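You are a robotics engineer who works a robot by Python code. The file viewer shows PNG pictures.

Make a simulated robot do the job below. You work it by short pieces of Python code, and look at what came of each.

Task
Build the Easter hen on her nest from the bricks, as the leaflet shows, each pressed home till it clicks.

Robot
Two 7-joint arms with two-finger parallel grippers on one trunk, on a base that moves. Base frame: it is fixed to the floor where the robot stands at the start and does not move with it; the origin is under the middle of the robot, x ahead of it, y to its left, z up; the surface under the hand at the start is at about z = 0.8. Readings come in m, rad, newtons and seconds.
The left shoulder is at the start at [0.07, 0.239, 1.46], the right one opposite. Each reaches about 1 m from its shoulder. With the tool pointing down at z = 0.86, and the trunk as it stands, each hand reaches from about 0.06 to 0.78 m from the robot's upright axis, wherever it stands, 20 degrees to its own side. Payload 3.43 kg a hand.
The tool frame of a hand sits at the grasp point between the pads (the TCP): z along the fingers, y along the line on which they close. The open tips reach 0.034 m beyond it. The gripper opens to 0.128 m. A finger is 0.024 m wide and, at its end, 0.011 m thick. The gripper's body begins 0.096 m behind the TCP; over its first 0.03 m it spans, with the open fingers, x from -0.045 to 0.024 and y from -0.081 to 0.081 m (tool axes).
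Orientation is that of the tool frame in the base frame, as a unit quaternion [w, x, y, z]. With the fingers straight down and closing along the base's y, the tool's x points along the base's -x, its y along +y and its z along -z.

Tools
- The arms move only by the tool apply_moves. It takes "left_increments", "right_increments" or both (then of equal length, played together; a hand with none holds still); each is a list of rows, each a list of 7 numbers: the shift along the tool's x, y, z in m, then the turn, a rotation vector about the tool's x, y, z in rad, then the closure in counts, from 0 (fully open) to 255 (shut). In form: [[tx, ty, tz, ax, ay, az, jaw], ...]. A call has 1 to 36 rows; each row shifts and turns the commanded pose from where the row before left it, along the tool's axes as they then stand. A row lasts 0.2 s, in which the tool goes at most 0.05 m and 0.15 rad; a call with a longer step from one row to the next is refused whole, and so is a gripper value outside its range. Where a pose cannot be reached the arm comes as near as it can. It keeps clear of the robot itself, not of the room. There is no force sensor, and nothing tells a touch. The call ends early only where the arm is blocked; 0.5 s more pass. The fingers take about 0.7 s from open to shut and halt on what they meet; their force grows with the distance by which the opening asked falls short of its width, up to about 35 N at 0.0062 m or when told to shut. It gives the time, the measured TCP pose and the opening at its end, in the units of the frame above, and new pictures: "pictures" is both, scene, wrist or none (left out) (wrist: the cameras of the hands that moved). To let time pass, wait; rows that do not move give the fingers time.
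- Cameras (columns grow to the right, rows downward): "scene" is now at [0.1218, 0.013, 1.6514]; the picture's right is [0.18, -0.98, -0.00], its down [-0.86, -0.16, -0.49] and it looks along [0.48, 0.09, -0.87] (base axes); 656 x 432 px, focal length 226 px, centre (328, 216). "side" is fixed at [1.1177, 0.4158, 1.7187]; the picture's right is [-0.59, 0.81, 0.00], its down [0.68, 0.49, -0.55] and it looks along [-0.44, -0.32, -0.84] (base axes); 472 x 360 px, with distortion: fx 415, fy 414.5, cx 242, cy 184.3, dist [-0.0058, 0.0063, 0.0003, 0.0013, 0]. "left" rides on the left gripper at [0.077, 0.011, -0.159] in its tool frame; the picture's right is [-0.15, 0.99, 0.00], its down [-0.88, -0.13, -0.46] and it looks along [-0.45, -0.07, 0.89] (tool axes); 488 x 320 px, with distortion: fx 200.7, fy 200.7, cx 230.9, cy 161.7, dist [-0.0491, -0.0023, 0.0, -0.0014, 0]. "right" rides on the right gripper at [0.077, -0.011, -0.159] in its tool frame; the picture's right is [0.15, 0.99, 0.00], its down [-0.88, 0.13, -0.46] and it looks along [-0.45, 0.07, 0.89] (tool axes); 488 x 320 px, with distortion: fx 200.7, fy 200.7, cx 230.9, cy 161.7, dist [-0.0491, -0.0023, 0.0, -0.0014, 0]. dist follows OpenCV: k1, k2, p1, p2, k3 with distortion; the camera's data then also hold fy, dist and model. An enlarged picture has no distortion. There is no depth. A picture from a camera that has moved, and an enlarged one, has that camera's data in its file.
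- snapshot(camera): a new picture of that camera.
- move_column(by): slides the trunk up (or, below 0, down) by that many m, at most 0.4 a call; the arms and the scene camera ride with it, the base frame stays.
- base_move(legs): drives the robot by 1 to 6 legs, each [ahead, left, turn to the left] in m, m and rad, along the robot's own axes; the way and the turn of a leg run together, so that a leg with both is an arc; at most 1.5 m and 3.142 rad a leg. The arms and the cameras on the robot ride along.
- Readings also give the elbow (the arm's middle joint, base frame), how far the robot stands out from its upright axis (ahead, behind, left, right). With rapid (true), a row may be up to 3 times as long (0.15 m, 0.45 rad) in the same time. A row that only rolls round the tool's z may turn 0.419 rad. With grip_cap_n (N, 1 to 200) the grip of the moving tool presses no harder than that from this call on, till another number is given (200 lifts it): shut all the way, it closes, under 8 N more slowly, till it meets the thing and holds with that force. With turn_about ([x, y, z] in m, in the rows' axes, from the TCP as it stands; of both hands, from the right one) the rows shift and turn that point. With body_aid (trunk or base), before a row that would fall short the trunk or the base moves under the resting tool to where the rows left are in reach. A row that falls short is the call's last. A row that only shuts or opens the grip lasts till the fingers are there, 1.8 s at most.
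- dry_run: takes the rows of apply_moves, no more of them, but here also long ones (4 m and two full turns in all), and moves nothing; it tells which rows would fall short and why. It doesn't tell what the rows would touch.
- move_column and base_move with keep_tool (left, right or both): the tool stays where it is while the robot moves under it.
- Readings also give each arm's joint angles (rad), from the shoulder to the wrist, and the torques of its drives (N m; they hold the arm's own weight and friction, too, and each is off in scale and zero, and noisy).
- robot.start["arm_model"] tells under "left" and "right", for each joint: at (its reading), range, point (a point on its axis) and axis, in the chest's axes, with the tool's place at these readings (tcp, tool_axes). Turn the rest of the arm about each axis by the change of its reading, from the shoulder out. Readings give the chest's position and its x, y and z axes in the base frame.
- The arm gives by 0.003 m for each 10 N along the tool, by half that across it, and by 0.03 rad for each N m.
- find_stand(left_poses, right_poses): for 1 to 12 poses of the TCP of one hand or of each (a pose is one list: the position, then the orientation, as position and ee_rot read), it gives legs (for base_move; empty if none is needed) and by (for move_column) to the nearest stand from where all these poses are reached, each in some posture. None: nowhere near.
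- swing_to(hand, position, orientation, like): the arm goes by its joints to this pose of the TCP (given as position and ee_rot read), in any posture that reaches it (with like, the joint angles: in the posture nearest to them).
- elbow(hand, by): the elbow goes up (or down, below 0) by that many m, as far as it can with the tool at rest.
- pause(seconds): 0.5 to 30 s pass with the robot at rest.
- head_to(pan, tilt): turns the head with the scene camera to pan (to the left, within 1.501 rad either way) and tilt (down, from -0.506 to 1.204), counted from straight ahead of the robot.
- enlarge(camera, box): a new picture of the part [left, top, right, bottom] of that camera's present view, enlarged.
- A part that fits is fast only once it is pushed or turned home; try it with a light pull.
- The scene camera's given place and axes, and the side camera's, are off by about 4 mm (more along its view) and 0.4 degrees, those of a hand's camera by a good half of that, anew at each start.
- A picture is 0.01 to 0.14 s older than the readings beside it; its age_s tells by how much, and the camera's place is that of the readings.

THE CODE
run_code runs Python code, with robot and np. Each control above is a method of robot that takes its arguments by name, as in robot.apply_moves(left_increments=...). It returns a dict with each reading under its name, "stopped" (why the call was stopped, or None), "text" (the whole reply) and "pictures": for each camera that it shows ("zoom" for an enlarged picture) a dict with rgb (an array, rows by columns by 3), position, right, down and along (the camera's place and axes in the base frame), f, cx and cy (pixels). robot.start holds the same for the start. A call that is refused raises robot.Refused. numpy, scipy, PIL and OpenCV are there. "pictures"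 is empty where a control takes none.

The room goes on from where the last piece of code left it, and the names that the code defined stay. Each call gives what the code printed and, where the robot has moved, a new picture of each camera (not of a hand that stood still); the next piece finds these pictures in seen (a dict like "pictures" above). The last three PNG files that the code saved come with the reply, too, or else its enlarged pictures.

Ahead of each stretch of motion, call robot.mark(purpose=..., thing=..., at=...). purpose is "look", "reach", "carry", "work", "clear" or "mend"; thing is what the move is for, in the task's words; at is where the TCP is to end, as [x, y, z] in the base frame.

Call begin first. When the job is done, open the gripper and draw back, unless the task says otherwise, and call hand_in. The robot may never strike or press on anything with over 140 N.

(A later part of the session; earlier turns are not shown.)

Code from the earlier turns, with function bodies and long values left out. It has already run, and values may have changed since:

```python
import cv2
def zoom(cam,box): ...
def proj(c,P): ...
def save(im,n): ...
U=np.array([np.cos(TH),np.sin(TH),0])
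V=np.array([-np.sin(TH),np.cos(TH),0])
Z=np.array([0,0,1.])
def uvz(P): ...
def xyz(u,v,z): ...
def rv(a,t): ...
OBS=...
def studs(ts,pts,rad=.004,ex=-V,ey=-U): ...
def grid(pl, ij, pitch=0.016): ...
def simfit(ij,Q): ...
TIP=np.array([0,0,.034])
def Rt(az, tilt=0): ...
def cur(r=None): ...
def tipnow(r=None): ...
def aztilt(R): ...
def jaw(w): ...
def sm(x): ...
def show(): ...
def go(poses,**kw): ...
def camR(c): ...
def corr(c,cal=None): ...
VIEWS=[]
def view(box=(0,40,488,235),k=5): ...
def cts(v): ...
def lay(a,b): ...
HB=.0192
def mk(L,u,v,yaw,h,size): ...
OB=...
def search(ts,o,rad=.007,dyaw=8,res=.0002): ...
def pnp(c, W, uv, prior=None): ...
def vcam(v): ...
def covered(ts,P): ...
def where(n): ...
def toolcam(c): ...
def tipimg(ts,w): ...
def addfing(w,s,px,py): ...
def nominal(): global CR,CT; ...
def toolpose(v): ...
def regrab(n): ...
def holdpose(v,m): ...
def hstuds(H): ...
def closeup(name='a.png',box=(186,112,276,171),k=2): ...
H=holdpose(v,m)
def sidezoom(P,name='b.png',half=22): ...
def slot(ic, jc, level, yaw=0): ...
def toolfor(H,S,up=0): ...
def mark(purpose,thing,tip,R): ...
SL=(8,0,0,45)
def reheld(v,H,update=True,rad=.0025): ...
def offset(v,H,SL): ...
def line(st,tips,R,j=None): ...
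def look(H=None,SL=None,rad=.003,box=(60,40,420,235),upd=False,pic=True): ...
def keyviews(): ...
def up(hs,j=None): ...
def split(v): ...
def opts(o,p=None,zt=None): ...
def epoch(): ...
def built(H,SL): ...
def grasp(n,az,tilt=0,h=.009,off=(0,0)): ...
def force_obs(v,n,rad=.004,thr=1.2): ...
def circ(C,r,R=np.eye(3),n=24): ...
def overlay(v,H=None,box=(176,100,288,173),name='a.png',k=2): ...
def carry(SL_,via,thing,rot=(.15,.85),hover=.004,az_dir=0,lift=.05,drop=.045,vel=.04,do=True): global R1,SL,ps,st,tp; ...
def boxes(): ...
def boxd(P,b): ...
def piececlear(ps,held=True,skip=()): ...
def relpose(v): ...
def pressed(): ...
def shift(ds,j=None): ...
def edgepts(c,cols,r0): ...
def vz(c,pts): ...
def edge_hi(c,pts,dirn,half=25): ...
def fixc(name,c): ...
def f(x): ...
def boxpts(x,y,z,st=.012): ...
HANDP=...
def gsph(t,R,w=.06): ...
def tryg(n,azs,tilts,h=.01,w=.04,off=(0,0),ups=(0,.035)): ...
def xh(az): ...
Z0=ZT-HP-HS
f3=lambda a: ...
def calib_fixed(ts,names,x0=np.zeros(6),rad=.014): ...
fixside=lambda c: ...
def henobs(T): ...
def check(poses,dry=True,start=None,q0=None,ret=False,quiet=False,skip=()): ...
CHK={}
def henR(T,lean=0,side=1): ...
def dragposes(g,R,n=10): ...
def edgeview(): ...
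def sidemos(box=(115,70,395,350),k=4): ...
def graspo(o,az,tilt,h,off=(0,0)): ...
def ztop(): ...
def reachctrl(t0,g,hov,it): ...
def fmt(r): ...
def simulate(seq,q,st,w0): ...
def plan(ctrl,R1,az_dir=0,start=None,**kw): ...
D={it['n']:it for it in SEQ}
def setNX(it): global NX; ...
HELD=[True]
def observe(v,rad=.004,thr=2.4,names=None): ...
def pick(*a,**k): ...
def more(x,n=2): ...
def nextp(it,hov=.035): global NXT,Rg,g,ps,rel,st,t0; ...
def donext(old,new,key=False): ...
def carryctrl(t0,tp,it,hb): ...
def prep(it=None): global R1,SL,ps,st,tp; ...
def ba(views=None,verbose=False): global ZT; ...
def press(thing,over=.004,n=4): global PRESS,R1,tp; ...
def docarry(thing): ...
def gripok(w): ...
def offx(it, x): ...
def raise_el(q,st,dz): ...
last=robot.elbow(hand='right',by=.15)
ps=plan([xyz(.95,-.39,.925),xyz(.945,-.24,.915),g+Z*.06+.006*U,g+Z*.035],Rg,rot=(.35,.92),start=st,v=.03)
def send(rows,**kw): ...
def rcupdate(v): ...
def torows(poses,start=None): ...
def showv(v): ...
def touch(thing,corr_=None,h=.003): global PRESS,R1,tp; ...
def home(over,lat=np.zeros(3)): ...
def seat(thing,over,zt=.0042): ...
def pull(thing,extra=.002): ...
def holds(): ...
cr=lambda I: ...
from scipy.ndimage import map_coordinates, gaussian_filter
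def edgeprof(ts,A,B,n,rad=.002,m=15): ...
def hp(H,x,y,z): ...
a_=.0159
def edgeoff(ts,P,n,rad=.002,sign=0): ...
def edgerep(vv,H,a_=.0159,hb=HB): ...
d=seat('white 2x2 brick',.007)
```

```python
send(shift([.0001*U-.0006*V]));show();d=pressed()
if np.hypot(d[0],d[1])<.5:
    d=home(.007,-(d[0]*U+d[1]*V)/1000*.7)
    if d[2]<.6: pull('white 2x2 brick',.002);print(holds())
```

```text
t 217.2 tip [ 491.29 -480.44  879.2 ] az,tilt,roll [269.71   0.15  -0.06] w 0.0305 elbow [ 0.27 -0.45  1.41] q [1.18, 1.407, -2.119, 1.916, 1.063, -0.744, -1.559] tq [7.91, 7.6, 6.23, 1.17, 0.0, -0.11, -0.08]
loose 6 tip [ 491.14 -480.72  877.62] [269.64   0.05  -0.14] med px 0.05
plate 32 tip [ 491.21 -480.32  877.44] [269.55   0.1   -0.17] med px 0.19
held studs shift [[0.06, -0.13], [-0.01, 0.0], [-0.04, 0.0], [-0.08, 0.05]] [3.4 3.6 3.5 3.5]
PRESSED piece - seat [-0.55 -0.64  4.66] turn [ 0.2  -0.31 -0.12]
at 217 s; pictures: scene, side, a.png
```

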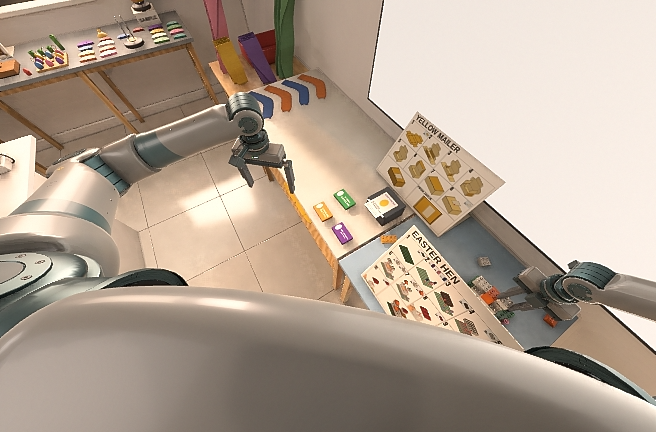

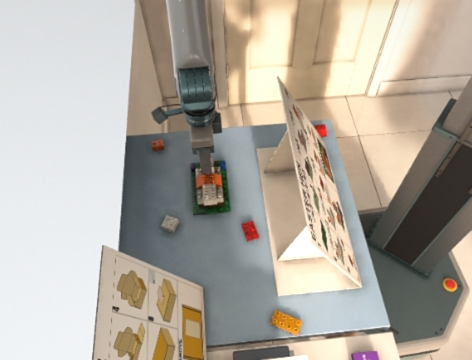

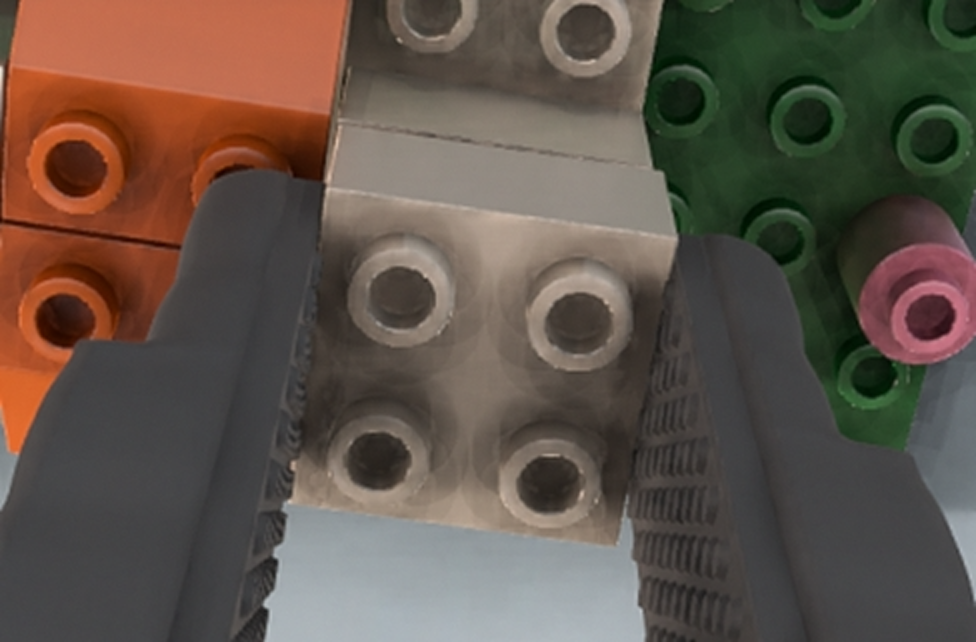

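```python
send(shift([.0004*U+.0004*V,-Z*.0008]));PRESS['over']+=.0008;show();d=pressed()
if np.hypot(d[0],d[1])<.55:
    d=home(.007,-(d[0]*U+d[1]*V)/1000*.5)
    if d[2]<.6: pull('white 2x2 brick',.002);print(holds())
```

```text
t 217.7 tip [ 492.14 -478.5   878.4 ] az,tilt,roll [269.71   0.15  -0.06] w 0.0305 elbow [ 0.27 -0.45  1.41] q [1.18, 1.405, -2.119, 1.918, 1.058, -0.745, -1.555] tq [7.06, 7.39, 6.13, 1.87, -0.17, -0.13, -0.03]
loose 6 tip [ 491.87 -480.76  878.17] [269.7   -0.01  -0.06] med px 0.04
plate 32 tip [ 491.87 -480.17  877.35] [269.56   0.12  -0.21] med px 0.22
held studs shift [[0.06, -0.12], [0.0, -0.0], [-0.05, 0.01], [-0.06, 0.06]] [3.5 3.7 3.6 3.6]
PRESSED piece - seat [ 0.12 -0.48  4.57] turn [ 0.23 -0.35 -0.12]
t 218.9 tip [ 491.85 -479.3   873.7 ] az,tilt,roll [269.61   0.     0.  ] w 0.0305 elbow [ 0.28 -0.45  1.4 ] q [1.166, 1.393, -2.117, 1.902, 1.054, -0.735, -1.546] tq [4.15, 4.43, 3.39, 1.43, 0.21, 0.69, -0.11]
loose 6 tip [ 491.74 -480.18  872.97] [269.55  -0.12   0.01] med px 0.05
plate 33 tip [ 491.88 -479.1   872.32] [269.17  -0.03  -0.05] med px 0.2
held studs shift [[0.05, -0.13], [0.01, 0.01], [-0.06, 0.02], [-0.07, 0.05]] [3.4 3.6 3.6 3.6]
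PRESSED piece - seat [ 0.11  0.57 -0.46] turn [ 0.08 -0.19 -0.51]
t 219.9 tip [ 491.97 -479.38  875.9 ] az,tilt,roll [269.72   0.1    0.05] w 0.0305 elbow [ 0.27 -0.45  1.41] q [1.169, 1.401, -2.114, 1.915, 1.056, -0.742, -1.552] tq [7.86, 8.45, 6.21, 1.85, -0.16, -0.07, 0.0]
loose 6 tip [ 491.91 -480.19  875.25] [269.69   0.03  -0.05] med px 0.03
plate 33 tip [ 491.85 -479.12  872.35] [269.18   0.04  -0.09] med px 0.22
held studs shift [[0.06, -0.11], [0.0, 0.0], [-0.04, 0.01], [-0.06, 0.06]] [3.5 3.6 3.6 3.6]
PULL: hand rose (mm) against {'loose': 2.28, 'plate': 0.03, 'read': 2.15}
True
at 220 s; pictures: scene, side, a.png
```

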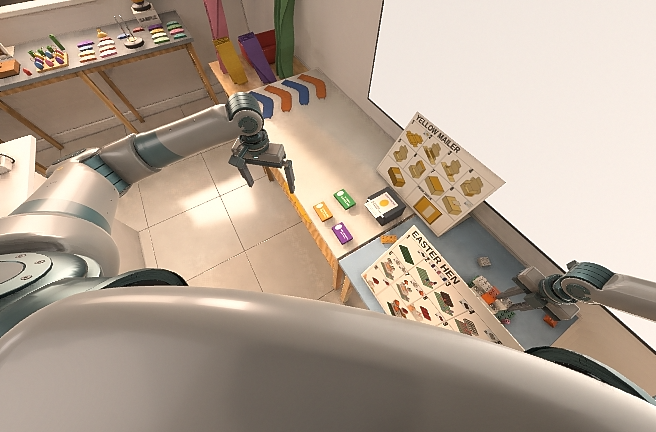

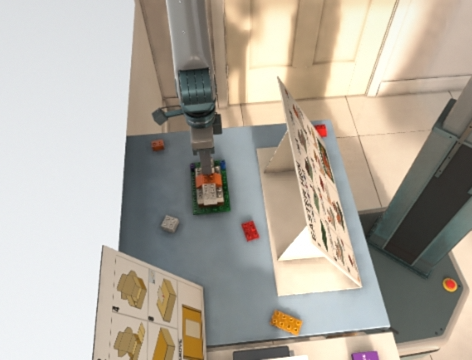

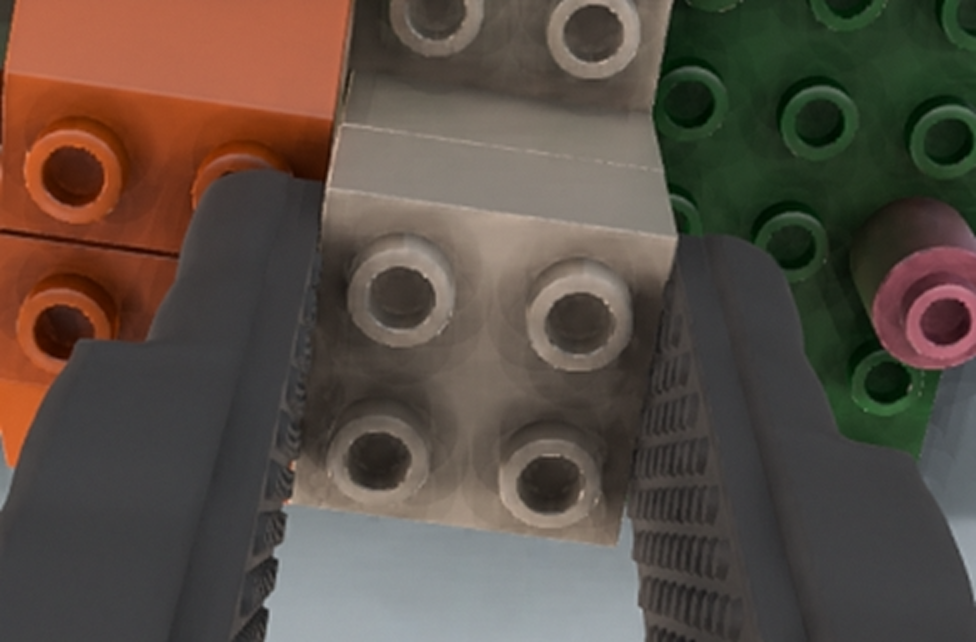

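```python
for k,o in OBS.items(): print(k,[f3(a) if hasattr(a,'shape') and a.shape==(3,) else a for a in o])
print(where('oA'),OB['oA'])
```

```text
hen [array([ 402.3, -145.7,  802.1]), array([999.6, -27. ,   0. ]), array([ -13.4, -496.8,  868. ]), np.float64(0.4212689068638107), 0.304]
mail [array([ 768., -512.,  803.]), array([1000.,   -0.,    0.]), array([   0., -500.,  866.]), 0.425, 0.307]
wall [array([-1499.6,  -665.8,     0. ]), array([999.8, -19.6,   0. ]), array([   0.,    0., 1000.]), 5, 2.2]
pane [array([-499.8, -642.4,  925. ]), array([999.8, -19.6,   0. ]), array([   0.,    0., 1000.]), 2.5, 1.2]
paneB [array([-499.8, -642.4,  925. ]), array([999.8, -19.6,   0. ]), array([ -19.6, -999.8,   -0. ]), 2.5, 0.05]
box [array([ 925., -480.,  875.]), array([1000.,   -0.,    0.]), array([  -0., 1000.,    0.]), 0.14, 0.15]
boxS [array([ 925., -480.,  790.]), array([   0.,    0., 1000.]), array([  -0., 1000.,    0.]), 0.085, 0.15]
([351.69, -612.44], 7.43) {'L': array([[ 0.008, -0.008],
       [ 0.008,  0.008]]), 'p': array([ 0.67489178, -0.20805811,  0.88025124]), 'h': 0.0192, 'size': (2, 2), 'on': True, 'cands': [('side', array([ 0.67444799, -0.21005921,  0.93375115]), np.float32(2.2644799)), ('sc0', array([ 0.67431159, -0.20991293,  1.02101761]), np.float32(0.6376803)), ('sc1', array([ 0.67085404, -0.20356586,  0.87266463]), np.float32(0.9699987))], 'p0': array([ 0.67272415, -0.20674433,  0.9250245 ]), 'hz': array([0.0128, 0.0128]), 'vis': array([ True,  True]), 'seen': True}
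at 220 s; pictures: none, as the robot has not moved
```

```python
c=robot.snapshot(camera='right')['pictures']['right'];save(cv2.resize(c['rgb'],None,fx=2.5,fy=2.5,interpolation=cv2.INTER_CUBIC),'a.png')
c=robot.snapshot(camera='side')['pictures']['side'];save(cv2.resize(c['rgb'],None,fx=2.5,fy=2.5,interpolation=cv2.INTER_CUBIC),'b.png')
c=robot.snapshot(camera='scene')['pictures']['scene'];save(cv2.resize(c['rgb'],None,fx=2,fy=2,interpolation=cv2.INTER_CUBIC),'c.png')
```

```text
at 220 s; pictures: a.png, b.png, c.png
```

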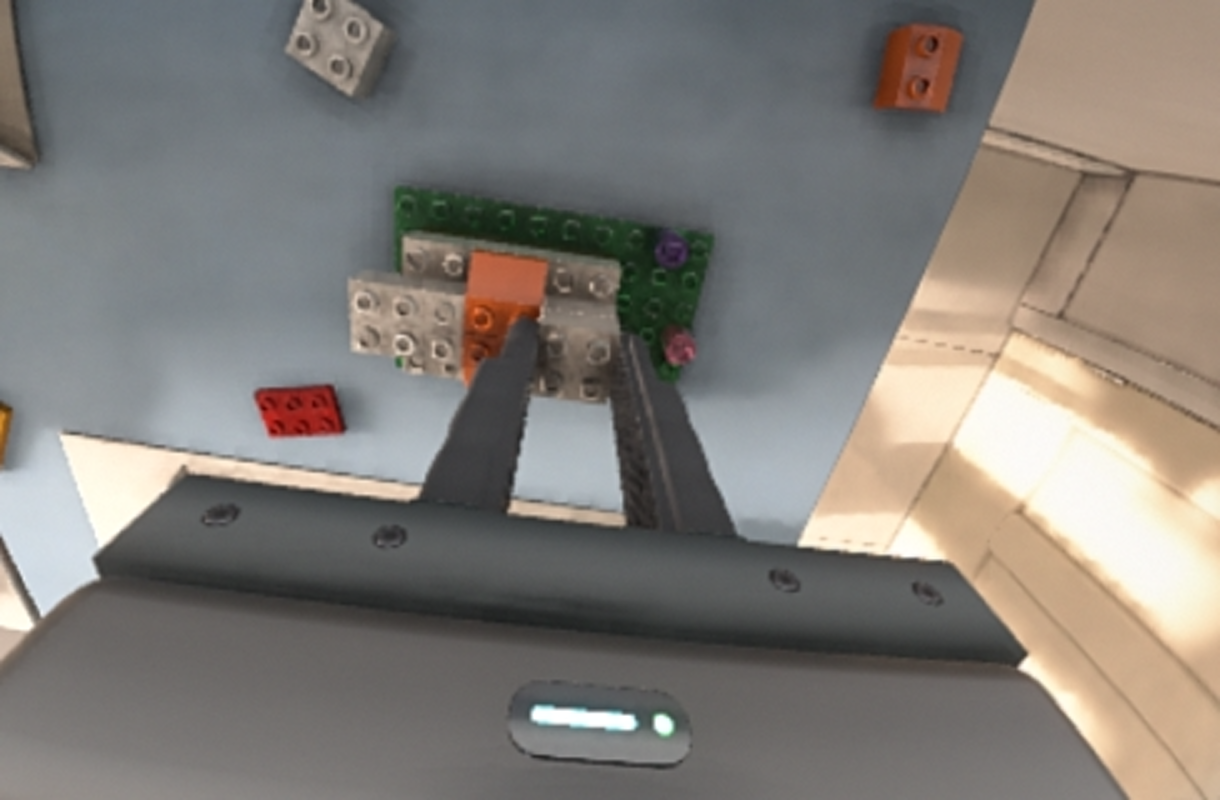

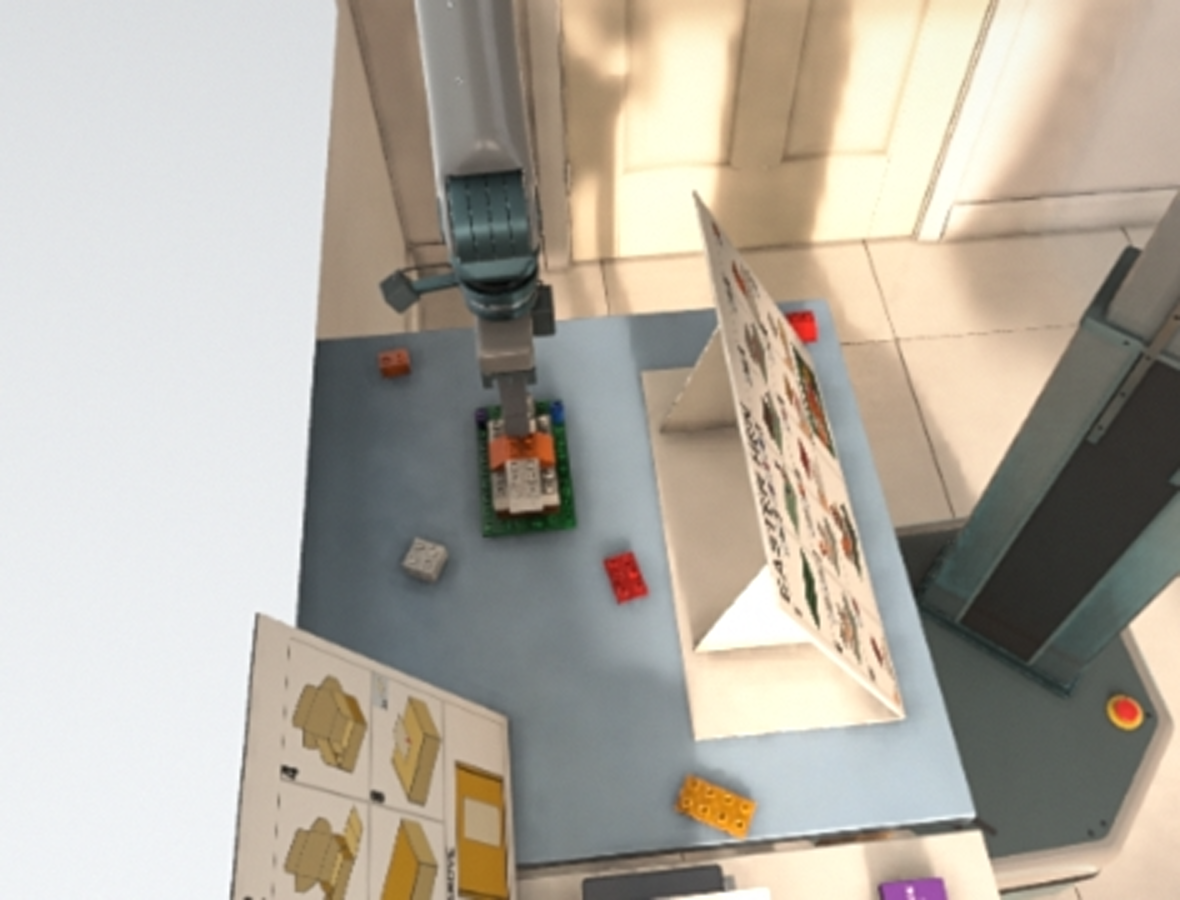

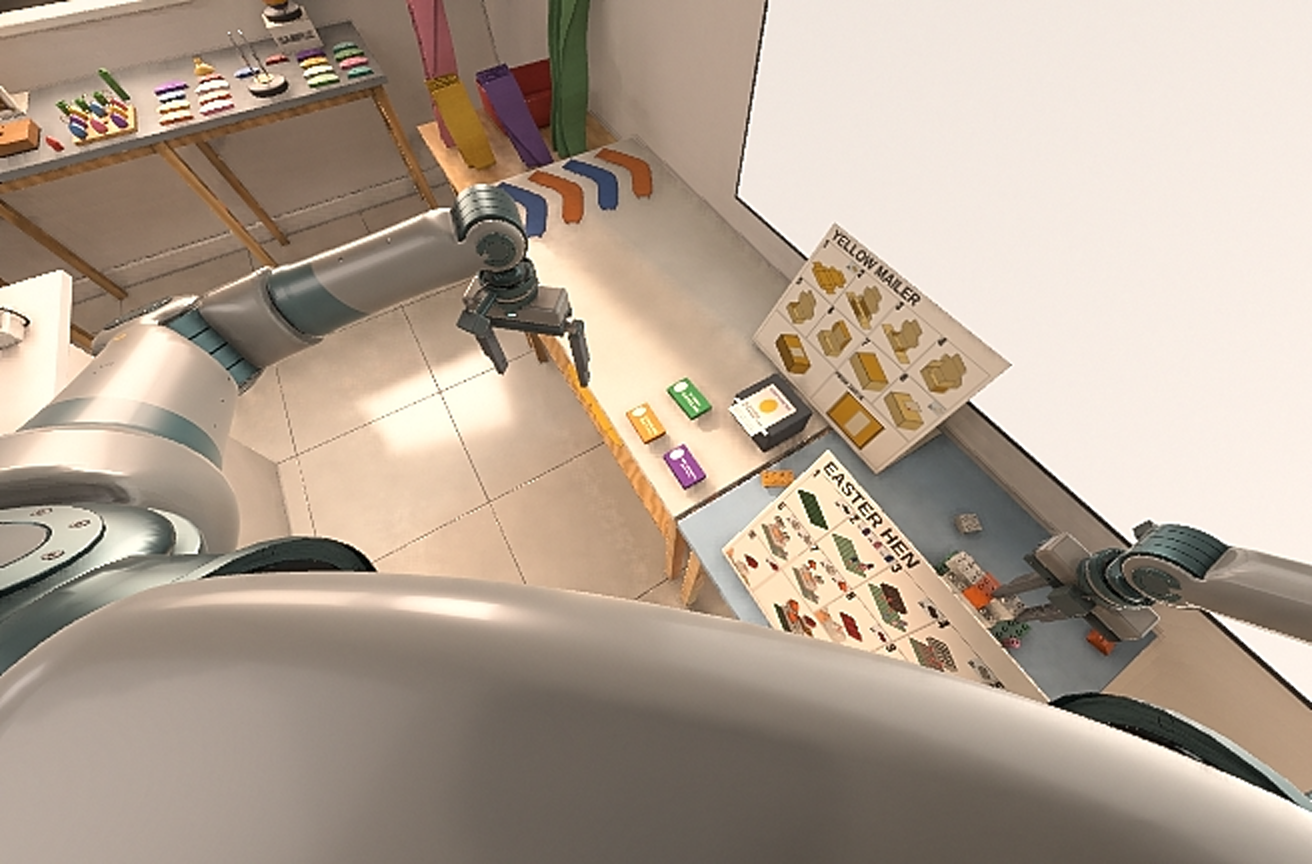

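```python
for zz in np.unique(HANDP[:,2].round(3)):
    m=HANDP[np.abs(HANDP[:,2]-zz)<.0006];print(zz,m[:,0].min().round(3),m[:,0].max().round(3),m[:,1].min().round(3),m[:,1].max().round(3))
g,Rg=grasp('oA',187,0,.005,(.002,0));print(f3(g),aztilt(Rg),uvz(Rg[:,1]))
yv=Rg[:,1]*np.sign(Rg[:,1]@V)
D['oA'].update(w=.122,dv=yv*.040,jw=(.15,.7))
print(nextp(D['oA']))
print(CHK['clear'],CHK['margin'],CHK['Q'].round(2))
```

```text
-0.185 0.055 0.1 -0.033 0.011
-0.175 0.055 0.1 -0.033 0.011
-0.165 0.055 0.1 -0.033 0.011
-0.16 -0.026 0.024 -0.068 0.068
-0.155 -0.047 0.1 -0.033 0.02
-0.149 -0.026 0.024 -0.068 0.068
-0.145 0.055 0.1 -0.033 0.011
-0.143 -0.047 -0.02 -0.02 0.02
-0.139 -0.026 0.024 -0.068 0.068
-0.131 -0.047 -0.02 -0.02 0.02
-0.128 -0.026 0.024 -0.068 0.068
-0.12 -0.047 -0.02 -0.02 0.02
-0.117 -0.026 0.024 -0.068 0.068
-0.108 -0.047 -0.02 -0.02 0.02
-0.107 -0.026 0.024 -0.068 0.068
-0.096 -0.047 0.024 -0.068 0.068
[ 353.7 -612.2  803.9] (np.float64(187.43468113085237), np.float64(0.0), np.float64(0.0)) [-0.12939583  0.99159302  0.        ]
rows 15 BAD mg 0.39 q6 0.49 step 0.08 {'pane': (7, 597), 'paneB': (9, 597)} elb [ 0.25 -0.44  1.41] q [ 1.1  1.4 -2.2  1.5  1.6 -0.5 -0.9]
near (mm,row): {('fing', 'built oC_g51'): (5.5, 0.0), ('fing', 'built oB_g59'): (5.5, 0.0), ('fing', 'built w22A_g71'): (6.7, 0.0), ('fing', 'built w22C_g77'): (3.9, 1.0), ('fing', 'oA'): (5.0, 16.0)}
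every row is in reach
False
{'wall': (0.05, 13, 600), 'pane': (0.007, 13, 597), 'paneB': (0.009, 14, 597)} [1.73 1.   0.39 0.55 1.22 1.19 1.42] [[ 1.17  1.4  -2.11  1.92  1.06 -0.74 -1.55]
 [ 1.18  1.41 -2.11  1.92  1.07 -0.76 -1.56]
 [ 1.22  1.45 -2.09  1.97  1.09 -0.81 -1.58]
 [ 1.23  1.49 -2.08  1.96  1.13 -0.82 -1.56]
 [ 1.23  1.51 -2.08  1.93  1.17 -0.8  -1.5 ]
 [ 1.23  1.53 -2.08  1.89  1.2  -0.79 -1.42]
 [ 1.22  1.54 -2.08  1.87  1.23 -0.77 -1.34]
 [ 1.22  1.55 -2.08  1.84  1.27 -0.76 -1.26]
 [ 1.22  1.56 -2.08  1.8   1.3  -0.74 -1.18]
 [ 1.21  1.57 -2.08  1.77  1.34 -0.73 -1.1 ]
 [ 1.21  1.57 -2.09  1.73  1.38 -0.7  -1.02]
 [ 1.2   1.56 -2.1   1.69  1.42 -0.68 -0.95]
 [ 1.18  1.55 -2.12  1.63  1.48 -0.64 -0.88]
 [ 1.15  1.51 -2.14  1.56  1.55 -0.58 -0.82]
 [ 1.11  1.46 -2.17  1.49  1.61 -0.51 -0.86]
 [ 1.09  1.44 -2.18  1.47  1.64 -0.49 -0.87]]
at 220 s; pictures: scene, side
```

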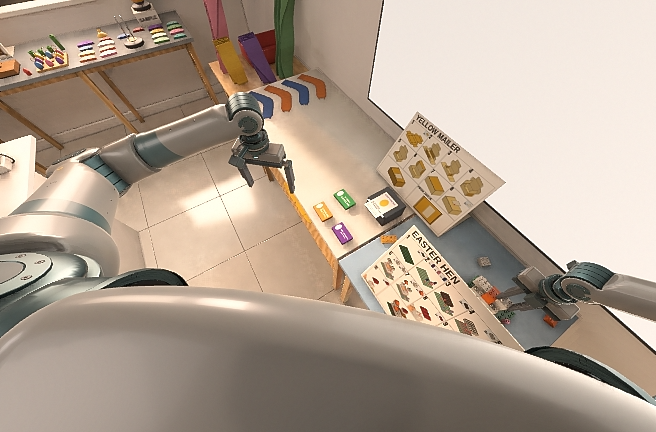

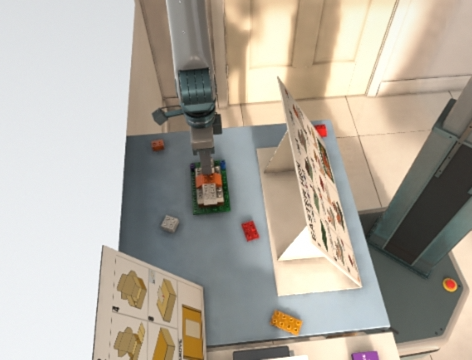

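```python
_grasp0=grasp;LEAN={}
def grasp(n,az,tilt=0,h=.009,off=(0,0)):
    c,R=_grasp0(n,az,tilt,h,off)
    if n in LEAN: R=rv(LEAN[n][0],np.radians(LEAN[n][1]))@R
    return c,R
ax=np.cross(Z,yv);LEAN['oA']=(ax,4.5)   # top of the hand leans toward +v
g,Rg=grasp('oA',187,0,.005,(.002,0));print('up axis',uvz(-Rg[:,2]))
D['oA'].update(w=.122,dv=yv*.0395+Z*.004,jw=(.15,.7))
print(nextp(D['oA']))
print(CHK['clear'],CHK['margin'])
for p_,R_,j_ in ps: print(f3(p_+R_@TIP), np.round(aztilt(R_),1), round(.128*(1-j_/255),3))
```

```text
up axis [-0.01015228  0.07779949  0.99691733]
rows 15 BAD mg 0.37 q6 0.42 step 0.10 {'pane': (12, 598), 'paneB': (12, 598)} elb [ 0.24 -0.43  1.41] q [ 1.1  1.5 -2.2  1.5  1.4 -0.4 -0.7]
near (mm,row): {('fing', 'built oC_g51'): (5.5, 0.0), ('fing', 'built oB_g59'): (5.5, 0.0), ('fing', 'built w22A_g71'): (6.7, 0.0), ('fing', 'built w22C_g77'): (3.9, 1.0), ('fing', 'oA'): (5.3, 15.75)}
every row is in reach
False
{'wall': (0.053, 14, 600), 'pane': (0.012, 13, 598), 'paneB': (0.012, 13, 598)} [1.73 0.97 0.37 0.55 1.47 1.19 1.42]
[ 491.7 -480.2  882.9] [269.6  -0.1   0. ] 0.04
[ 491.7 -480.2  904.8] [269.6  -0.1   0. ] 0.04
[ 476.9 -489.8  914.3] [263.8  -0.1  -0.3] 0.052
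[ 461.4 -499.8  914. ] [256.2  -0.1  -0.7] 0.063
[ 448.3 -508.4  913.3] [248.5  -0.1  -1.1] 0.072
[ 436.3 -516.1  912.3] [240.9  -0.1  -1.6] 0.081
[ 424.9 -523.5  911.3] [233.2  -0.1  -2. ] 0.089
[ 413.7 -530.8  910. ] [225.6  -0.1  -2.4] 0.098
[ 402.4 -538.1  907.9] [217.9  -0.   -2.8] 0.106
[ 390.9 -545.6  904.6] [210.2  -0.   -3.2] 0.114
[ 378.9 -553.3  899.3] [202.6  -0.   -3.7] 0.122
[ 366.4 -561.5  890.2] [195.   -0.   -4.1] 0.122
[ 354.5 -569.2  873.4] [187.9  -0.   -4.5] 0.122
[ 349.1 -572.7  852.8] [187.4  -0.   -4.5] 0.122
[ 348.6 -573.   842.9] [187.4  -0.   -4.5] 0.122
at 220 s; pictures: scene, side
```

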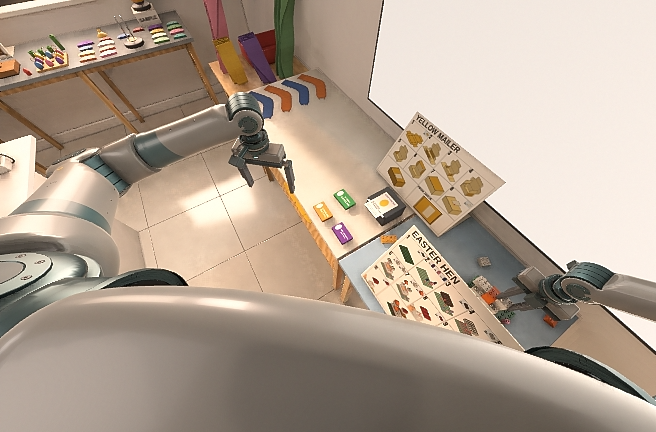

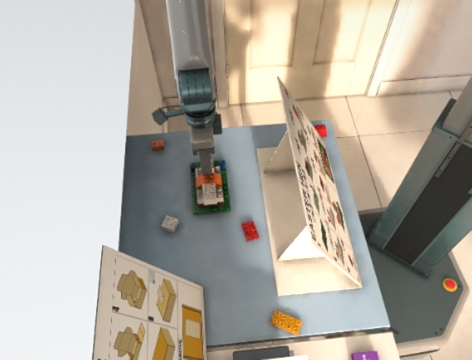

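```python
v=donext('white 2x2 brick','orange tail slope')
```

```text
t 224.0 tip [ 350.44 -572.68  843.1 ] az,tilt,roll [187.81   0.3   -4.45] w 0.1218 elbow [ 0.24 -0.43  1.41] q [1.009, 1.489, -2.096, 1.545, 1.396, -0.426, -0.674] tq [4.31, 12.68, 4.83, -1.16, -0.15, -0.02, -0.03]
model q [ 1.1   1.47 -2.2   1.54  1.4  -0.42 -0.65]
oA [4.  3.4] [[0.7, -1.4], [0.7, -1.4]]
 view 85 7 plate 5 med 0.09 bad 0 d [ 1.   -0.26  0.37  0.54  1.21  0.05] plate ([507.88, -478.69], -0.38)
by camera: tip [ 348.45 -573.4   843.79] az,tilt,roll [187.69   0.28  -4.55]
 turn vs commanded (deg) [ 0.14 -0.03 -0.17]
oA ([351.64, -612.56], 7.39)
at 224 s; pictures: scene, right, side, a.png
```

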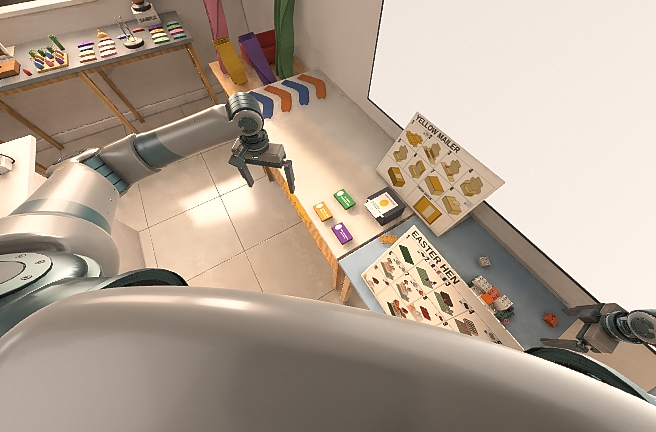

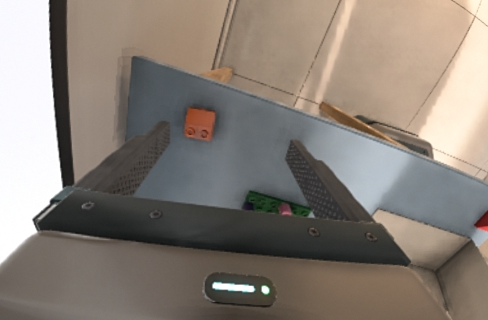

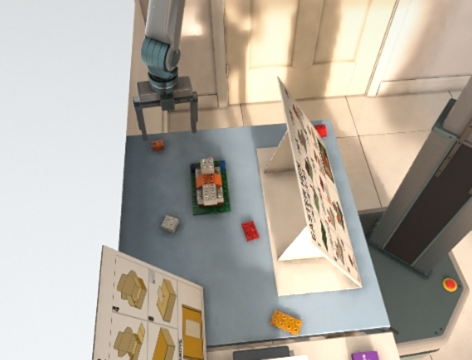

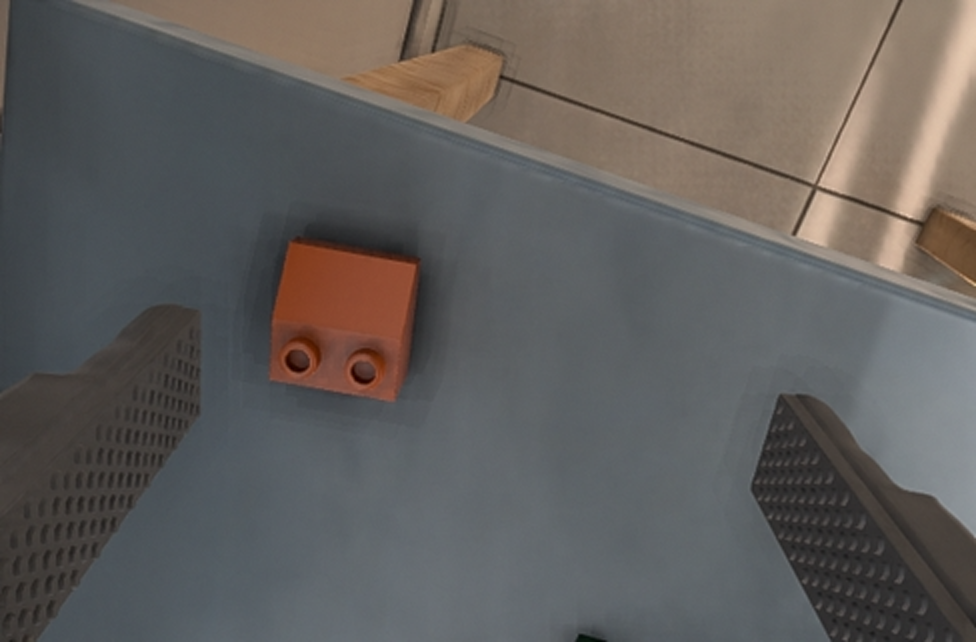

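```python
HELD[0]=False
n='oA';v=VIEWS[-1];g,Rg=grasp(n,NX['az'],0,NX['h'],NX['off']);g0,R0=_grasp0(n,NX['az'],0,NX['h'],NX['off']);yv=R0[:,1]*np.sign(R0[:,1]@V)
g=g+yv*.0395+Z*.004;gf=g0+yv*.0395
st=toolpose(v);t0=st[0]+st[1]@TIP
ps=plan([np.r_[g[:2],g[2]+.7*(t0[2]-g[2])],np.r_[g[:2],g[2]+.3*(t0[2]-g[2])],g],Rg,w=.122,start=st,v=.012,acc=.005,rot=(0,.5),jw=(0,.4),vend=.003)
for f,w in((.35,.104),(.75,.082),(1,.060),(1,.040)):
    R=rv(ax,np.radians(4.5*(1-f)))@R0;ps.append((g+(gf-g)*f-R@TIP,R,jaw(w)))
r=check(ps,quiet=True);print(fmt(r));piececlear(ps[:-4],False)
low=min((p+np.array([(x,s*(.128*(1-j/255)/2+y),.034) for x in(-.012,.012) for s in(-1,1) for y in(0,.011)])@R.T)[:,2].min() for p,R,j in ps);print('lowest tip',low-Z0)
print(robot.dry_run(right_increments=torows(ps,st))['text'])
assert r['margin'].min()>.2 and r['q6']>.33 and low-Z0>.002
mark('reach','orange tail slope',gf,R0);send(torows(ps,st)+[[0,0,0,0,0,0,255.]]);show();print('wanted',(uvz(gf)*1000).round(2))
del LEAN['oA'];HELD[0]=True
m=regrab(n);OB[m]['p'][:2]+=(yv*.0395)[:2];OB[m]['p0']=OB[m]['p'].copy()
v=view((0,20,488,235));v['key']=False;observe(v,.004);force_obs(v,m);ba();showv(v);H=holdpose(v,m);print('after',where(m));overlay(v,H,name='b.png')
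```

```text
BAD mg 0.44 q6 0.35 step 0.11 {'pane': (13, 597), 'paneB': (13, 597)} elb [ 0.27 -0.45  1.38] q [ 0.9  1.4 -2.1  1.4  1.7 -0.4 -0.9]
near (mm,row): {('fing', 'oA'): (5.3, 2.5)}
lowest tip 0.003228590645587004
every row is in reach
t 227.3 tip [ 348.   -572.29  804.2 ] az,tilt,roll [187.31   0.15   0.31] w 0.0311 elbow [ 0.27 -0.44  1.38] q [0.923, 1.374, -2.08, 1.375, 1.721, -0.424, -0.937] tq [6.35, 14.64, 3.96, -1.89, -0.08, -0.11, -0.07]
wanted [ 348.54 -573.13  803.92]
oA_g86 [3.  3.3] [[-1.6, -0.5], [-1.3, -0.4]]
 view 86 2 plate 0 med 0.34 bad 0 d [-0.   -0.06  0.12  0.06 -0.01 -0.01] plate ([507.88, -478.69], -0.38)
by camera: tip [ 349.53 -573.26  804.81] az,tilt,roll [187.21   0.07   0.13]
 turn vs commanded (deg) [-0.   -0.1   0.03]
in hand: bottom centre [ 4.55  0.16 39.89] yaw rel -178.94
after ([345.0, -573.66], 6.15)
at 227 s; pictures: scene, right, side, b.png
```

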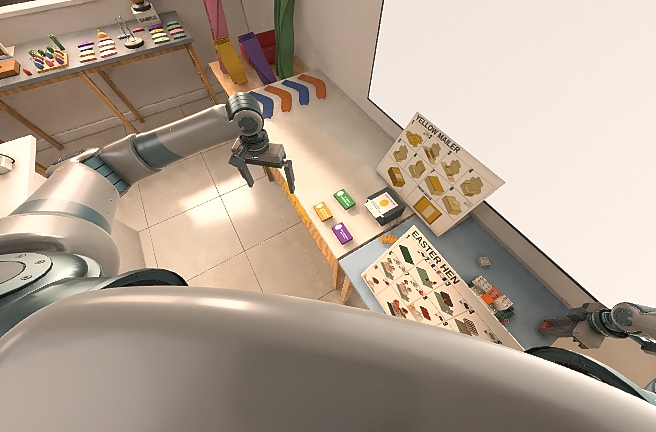

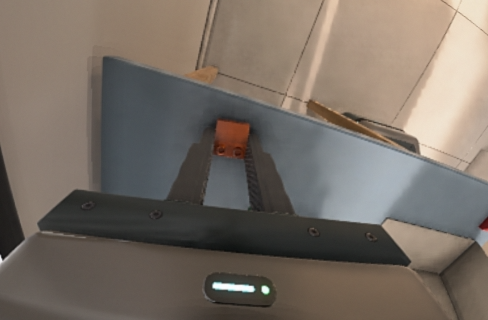

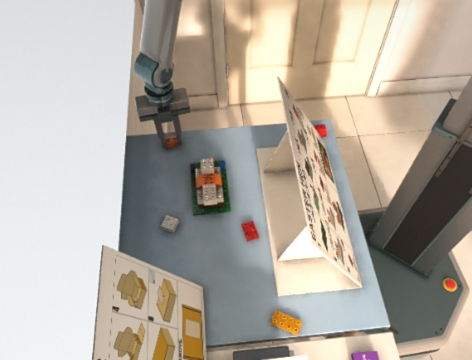

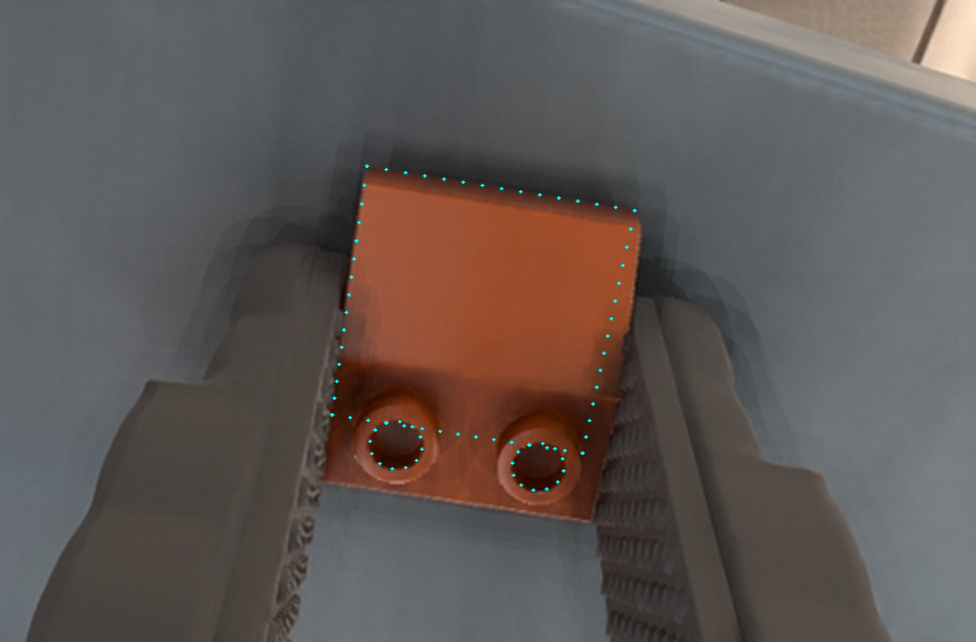

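```python
def edgepos(ts,A,B,n,rad=.0015,pol=0):
    s,g=edgeprof(ts,A,B,n,rad,7);d=np.gradient(g);a=np.abs(d) if pol==0 else d*pol;k=1+a[1:-1].argmax();dd=(a[k-1]-a[k+1])/(2*(a[k-1]-2*a[k]+a[k+1])+1e-12)
    return round(float((s[k]+dd*(s[1]-s[0]))*1000),2),round(float(d[k]),1)
def slopeedges(v,H):
    ts=[toolcam(c) for c in v['raw']]
    for nm,x,z in(('back top',.0159,HB),('lip top',-.0159,.0064),('lip bottom',-.0159,0)):
        print(nm,[edgepos(ts,hp(H,x,y-.002,z),hp(H,x,y+.002,z),H['R'][:,0]) for y in(-.012,-.004,.004,.012)])
    for nm,y in(('side+',.0159),('side-',-.0159)):
        print(nm,[edgepos(ts,hp(H,x-.001,y,z-.0008),hp(H,x+.001,y,z+.0008),H['R'][:,1]) for x,z in((-.014,.008),(-.010,.011))])
v=view((100,60,360,220));slopeedges(v,H);reheld(v,H,False);VIEWS.pop();print(last['right_width'])
```

```text
back top [(-0.25, 3.0), (-0.17, 3.5), (0.25, -4.7), (-0.1, 4.4)]
lip top [(0.28, 2.2), (0.29, 1.7), (-0.5, 1.1), (0.27, 1.2)]
lip bottom [(-0.03, 1.0), (0.02, 1.3), (0.04, 1.5), (0.04, 1.1)]
side+ [(0.26, -7.6), (0.24, -7.6)]
side- [(-0.02, 5.6), (-0.0, 5.7)]
held studs shift [[-0.08, 0.03], [0.09, 0.02]] [3.  3.2]
0.0311
at 227 s; pictures: 2702_zoom.png, 2703_zoom.png, 2704_zoom.png
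```

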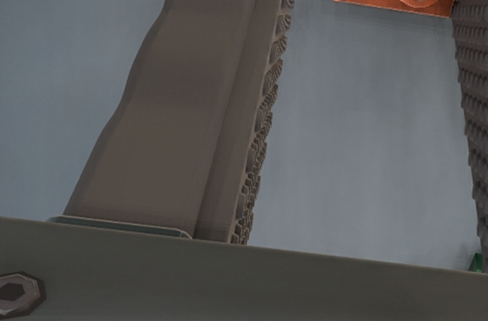

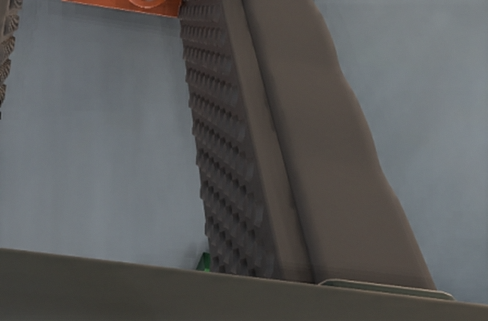

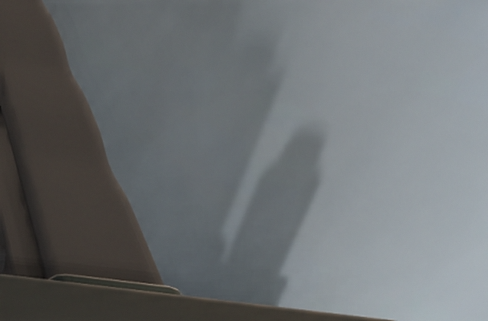

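```python
H['R']=H['R']@rv(Z,np.radians(-.3));H['t']=H['t']+H['R']@np.array([0,.00008,0])
NX['via2']=[(.47,-.535,.925)]
ok=prep();print(ok,CHK['clear'])
for p_,R_,j_ in ps: print(f3(p_+R_@TIP), np.round(aztilt(R_),1))
print(CHK['Q'][::3].round(2))
```

```text
rows 14 BAD mg 0.49 q6 0.42 step 0.15 {'pane': (15, 259), 'paneB': (22, 265)} elb [ 0.33 -0.48  1.38] q [ 1.1  1.2 -2.   1.9  1.1 -0.9  0.1]
to [181.    0.1   0.1] [ 576.4 -479.3  878.3]
near (mm,row): {('piece', 'built w23_g65'): (5.0, 13.0)}
every row is in reach
False {'wall': (0.058, 3, 259), 'pane': (0.015, 3, 259), 'paneB': (0.022, 0, 265)}
[ 349.5 -573.3  811.4] [187.2   0.1   0.1]
[ 349.5 -573.3  825.4] [187.2   0.1   0.1]
[ 349.5 -573.3  846.7] [187.2   0.1   0.1]
[ 350.2 -573.1  875.4] [187.    0.1   0.1]
[ 367.4 -567.6  905.2] [186.1   0.1   0.1]
[ 401.5 -556.8  918.1] [184.9   0.1   0.1]
[ 437.7 -544.6  921.3] [183.7   0.1   0.1]
[ 473.5 -530.6  922.1] [182.4   0.1   0.1]
[ 508.3 -514.7  920.6] [181.4   0.1   0.1]
[ 540.1 -498.3  917. ] [181.    0.1   0.1]
[ 565.1 -485.2  912.1] [181.    0.1   0.1]
[ 576.4 -479.3  898.9] [181.    0.1   0.1]
[ 576.4 -479.3  884.9] [181.    0.1   0.1]
[ 576.4 -479.3  878.3] [181.    0.1   0.1]
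[[ 0.92  1.37 -2.08  1.38  1.72 -0.42 -0.94]
 [ 1.02  1.46 -2.06  1.48  1.61 -0.53 -0.87]
 [ 1.15  1.57 -1.97  1.73  1.4  -0.76 -0.6 ]
 [ 1.17  1.43 -1.95  1.9   1.21 -0.88 -0.17]
 [ 1.15  1.28 -1.94  1.93  1.1  -0.91  0.07]]
at 227 s; pictures: scene, side
```

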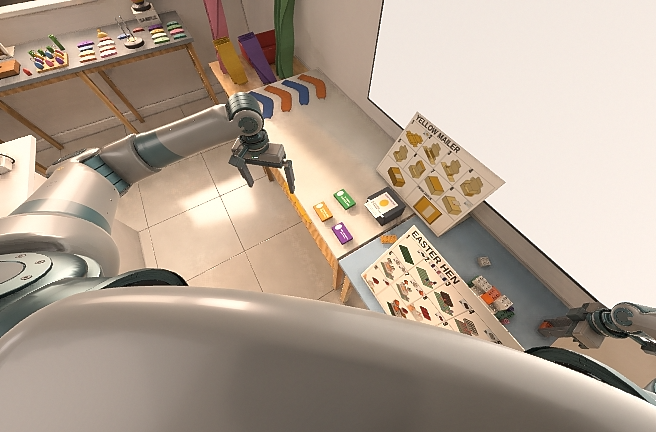

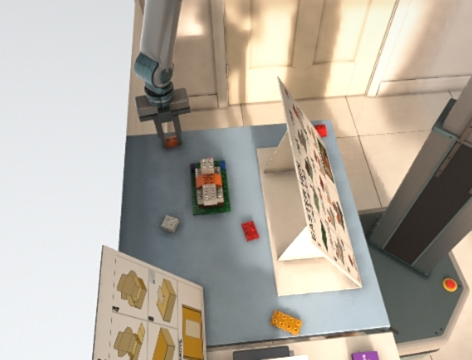

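```python
NX['ctrl2']=lambda t0,tp:[t0+Z*.014,xyz(.36,-.552,.912),xyz(.47,-.52,.925),np.r_[tp[:2],.915],tp+Z*.018,tp]
ok=prep();print(ok,CHK['clear'])
if CHK['margin'].min()>.2 and CHK['q6']>.35 and min(b[0] for b in CHK['clear'].values())>=.014: v=docarry('orange tail slope')
```

```text
rows 14 BAD mg 0.49 q6 0.42 step 0.14 {'pane': (15, 259), 'paneB': (22, 265)} elb [ 0.33 -0.48  1.38] q [ 1.1  1.2 -2.   1.9  1.1 -0.9  0.1]
to [181.    0.1   0.1] [ 576.4 -479.3  878.3]
near (mm,row): {('piece', 'built w23_g65'): (5.0, 13.0)}
every row is in reach
False {'wall': (0.058, 0, 259), 'pane': (0.015, 0, 259), 'paneB': (0.022, 0, 265)}
t 230.5 tip [ 575.66 -477.04  876.9 ] az,tilt,roll [180.94  -0.17   0.19] w 0.0311 elbow [ 0.33 -0.47  1.38] q [1.143, 1.258, -1.993, 1.902, 1.077, -0.86, 0.094] tq [10.2, 7.54, 6.6, 1.92, -0.13, -0.05, -0.02]
model q [ 1.12  1.25 -1.96  1.89  1.09 -0.87  0.08]
 view 87 29 plate 23 med 0.98 bad 0 d [-0.6  -0.06 -0.34 -1.91  0.16  0.79] plate ([508.31, -478.58], -0.58)
by camera: tip [ 575.38 -478.57  877.23] az,tilt,roll [180.86  -0.02   0.24]
 turn vs commanded (deg) [-0.11 -0.    0.14]
held studs shift [[0.05, -0.02], [-0.03, 0.04]] [3.2 3.6]
piece - seat (u,v,z mm) [-1.48  0.86  8.42] turn about u,v,z [0.11 0.09 0.08]
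at 231 s; pictures: scene, right, side, a.png
```

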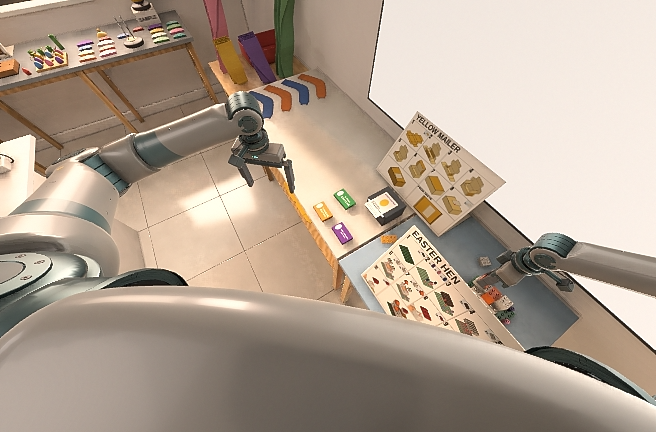

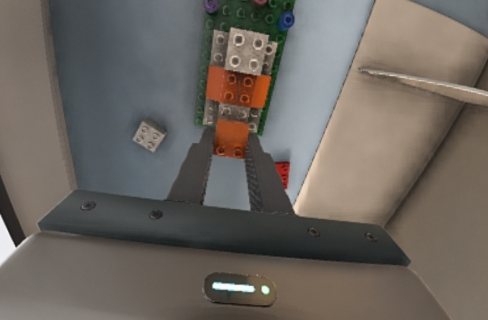

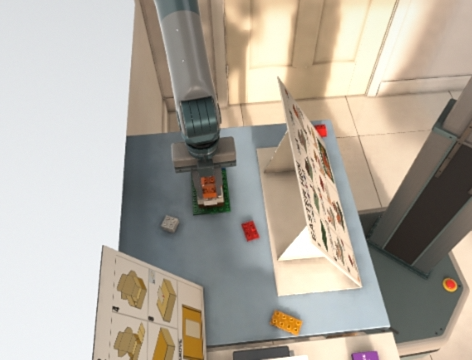

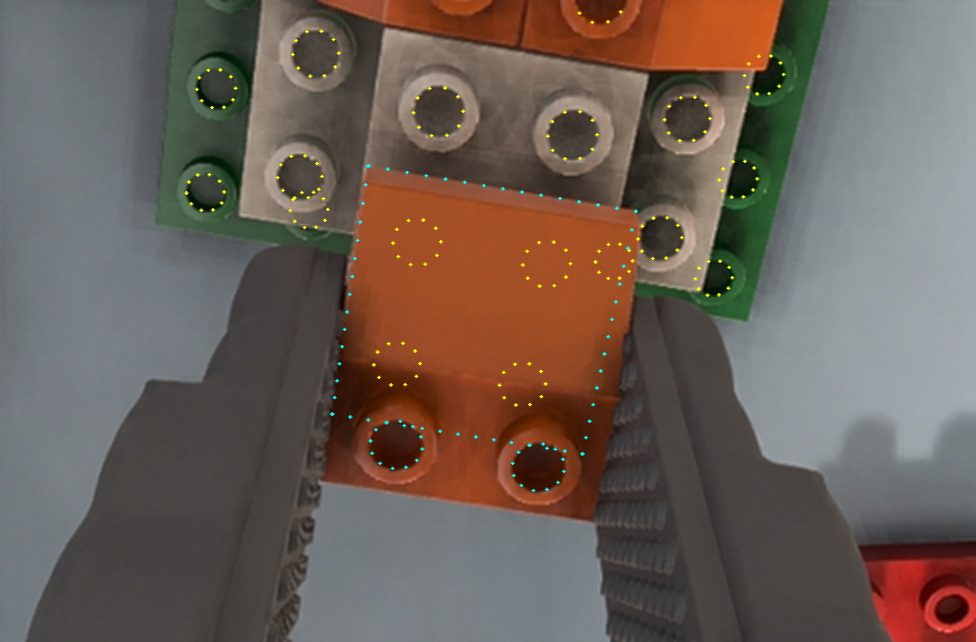

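```python
z=zoom('scene',(355,235,475,325));save(cv2.resize(z['rgb'],None,fx=2,fy=2,interpolation=cv2.INTER_CUBIC),'a.png')
import os;print([f for f in os.listdir('.') if not f.endswith('zoom.png')][:60])
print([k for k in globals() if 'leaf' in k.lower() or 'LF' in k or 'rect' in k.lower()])
```

```text
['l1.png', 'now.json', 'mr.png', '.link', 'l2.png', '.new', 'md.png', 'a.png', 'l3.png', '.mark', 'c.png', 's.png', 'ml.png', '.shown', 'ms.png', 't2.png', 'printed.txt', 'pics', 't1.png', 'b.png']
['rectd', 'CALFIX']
at 231 s; pictures: a.png
```

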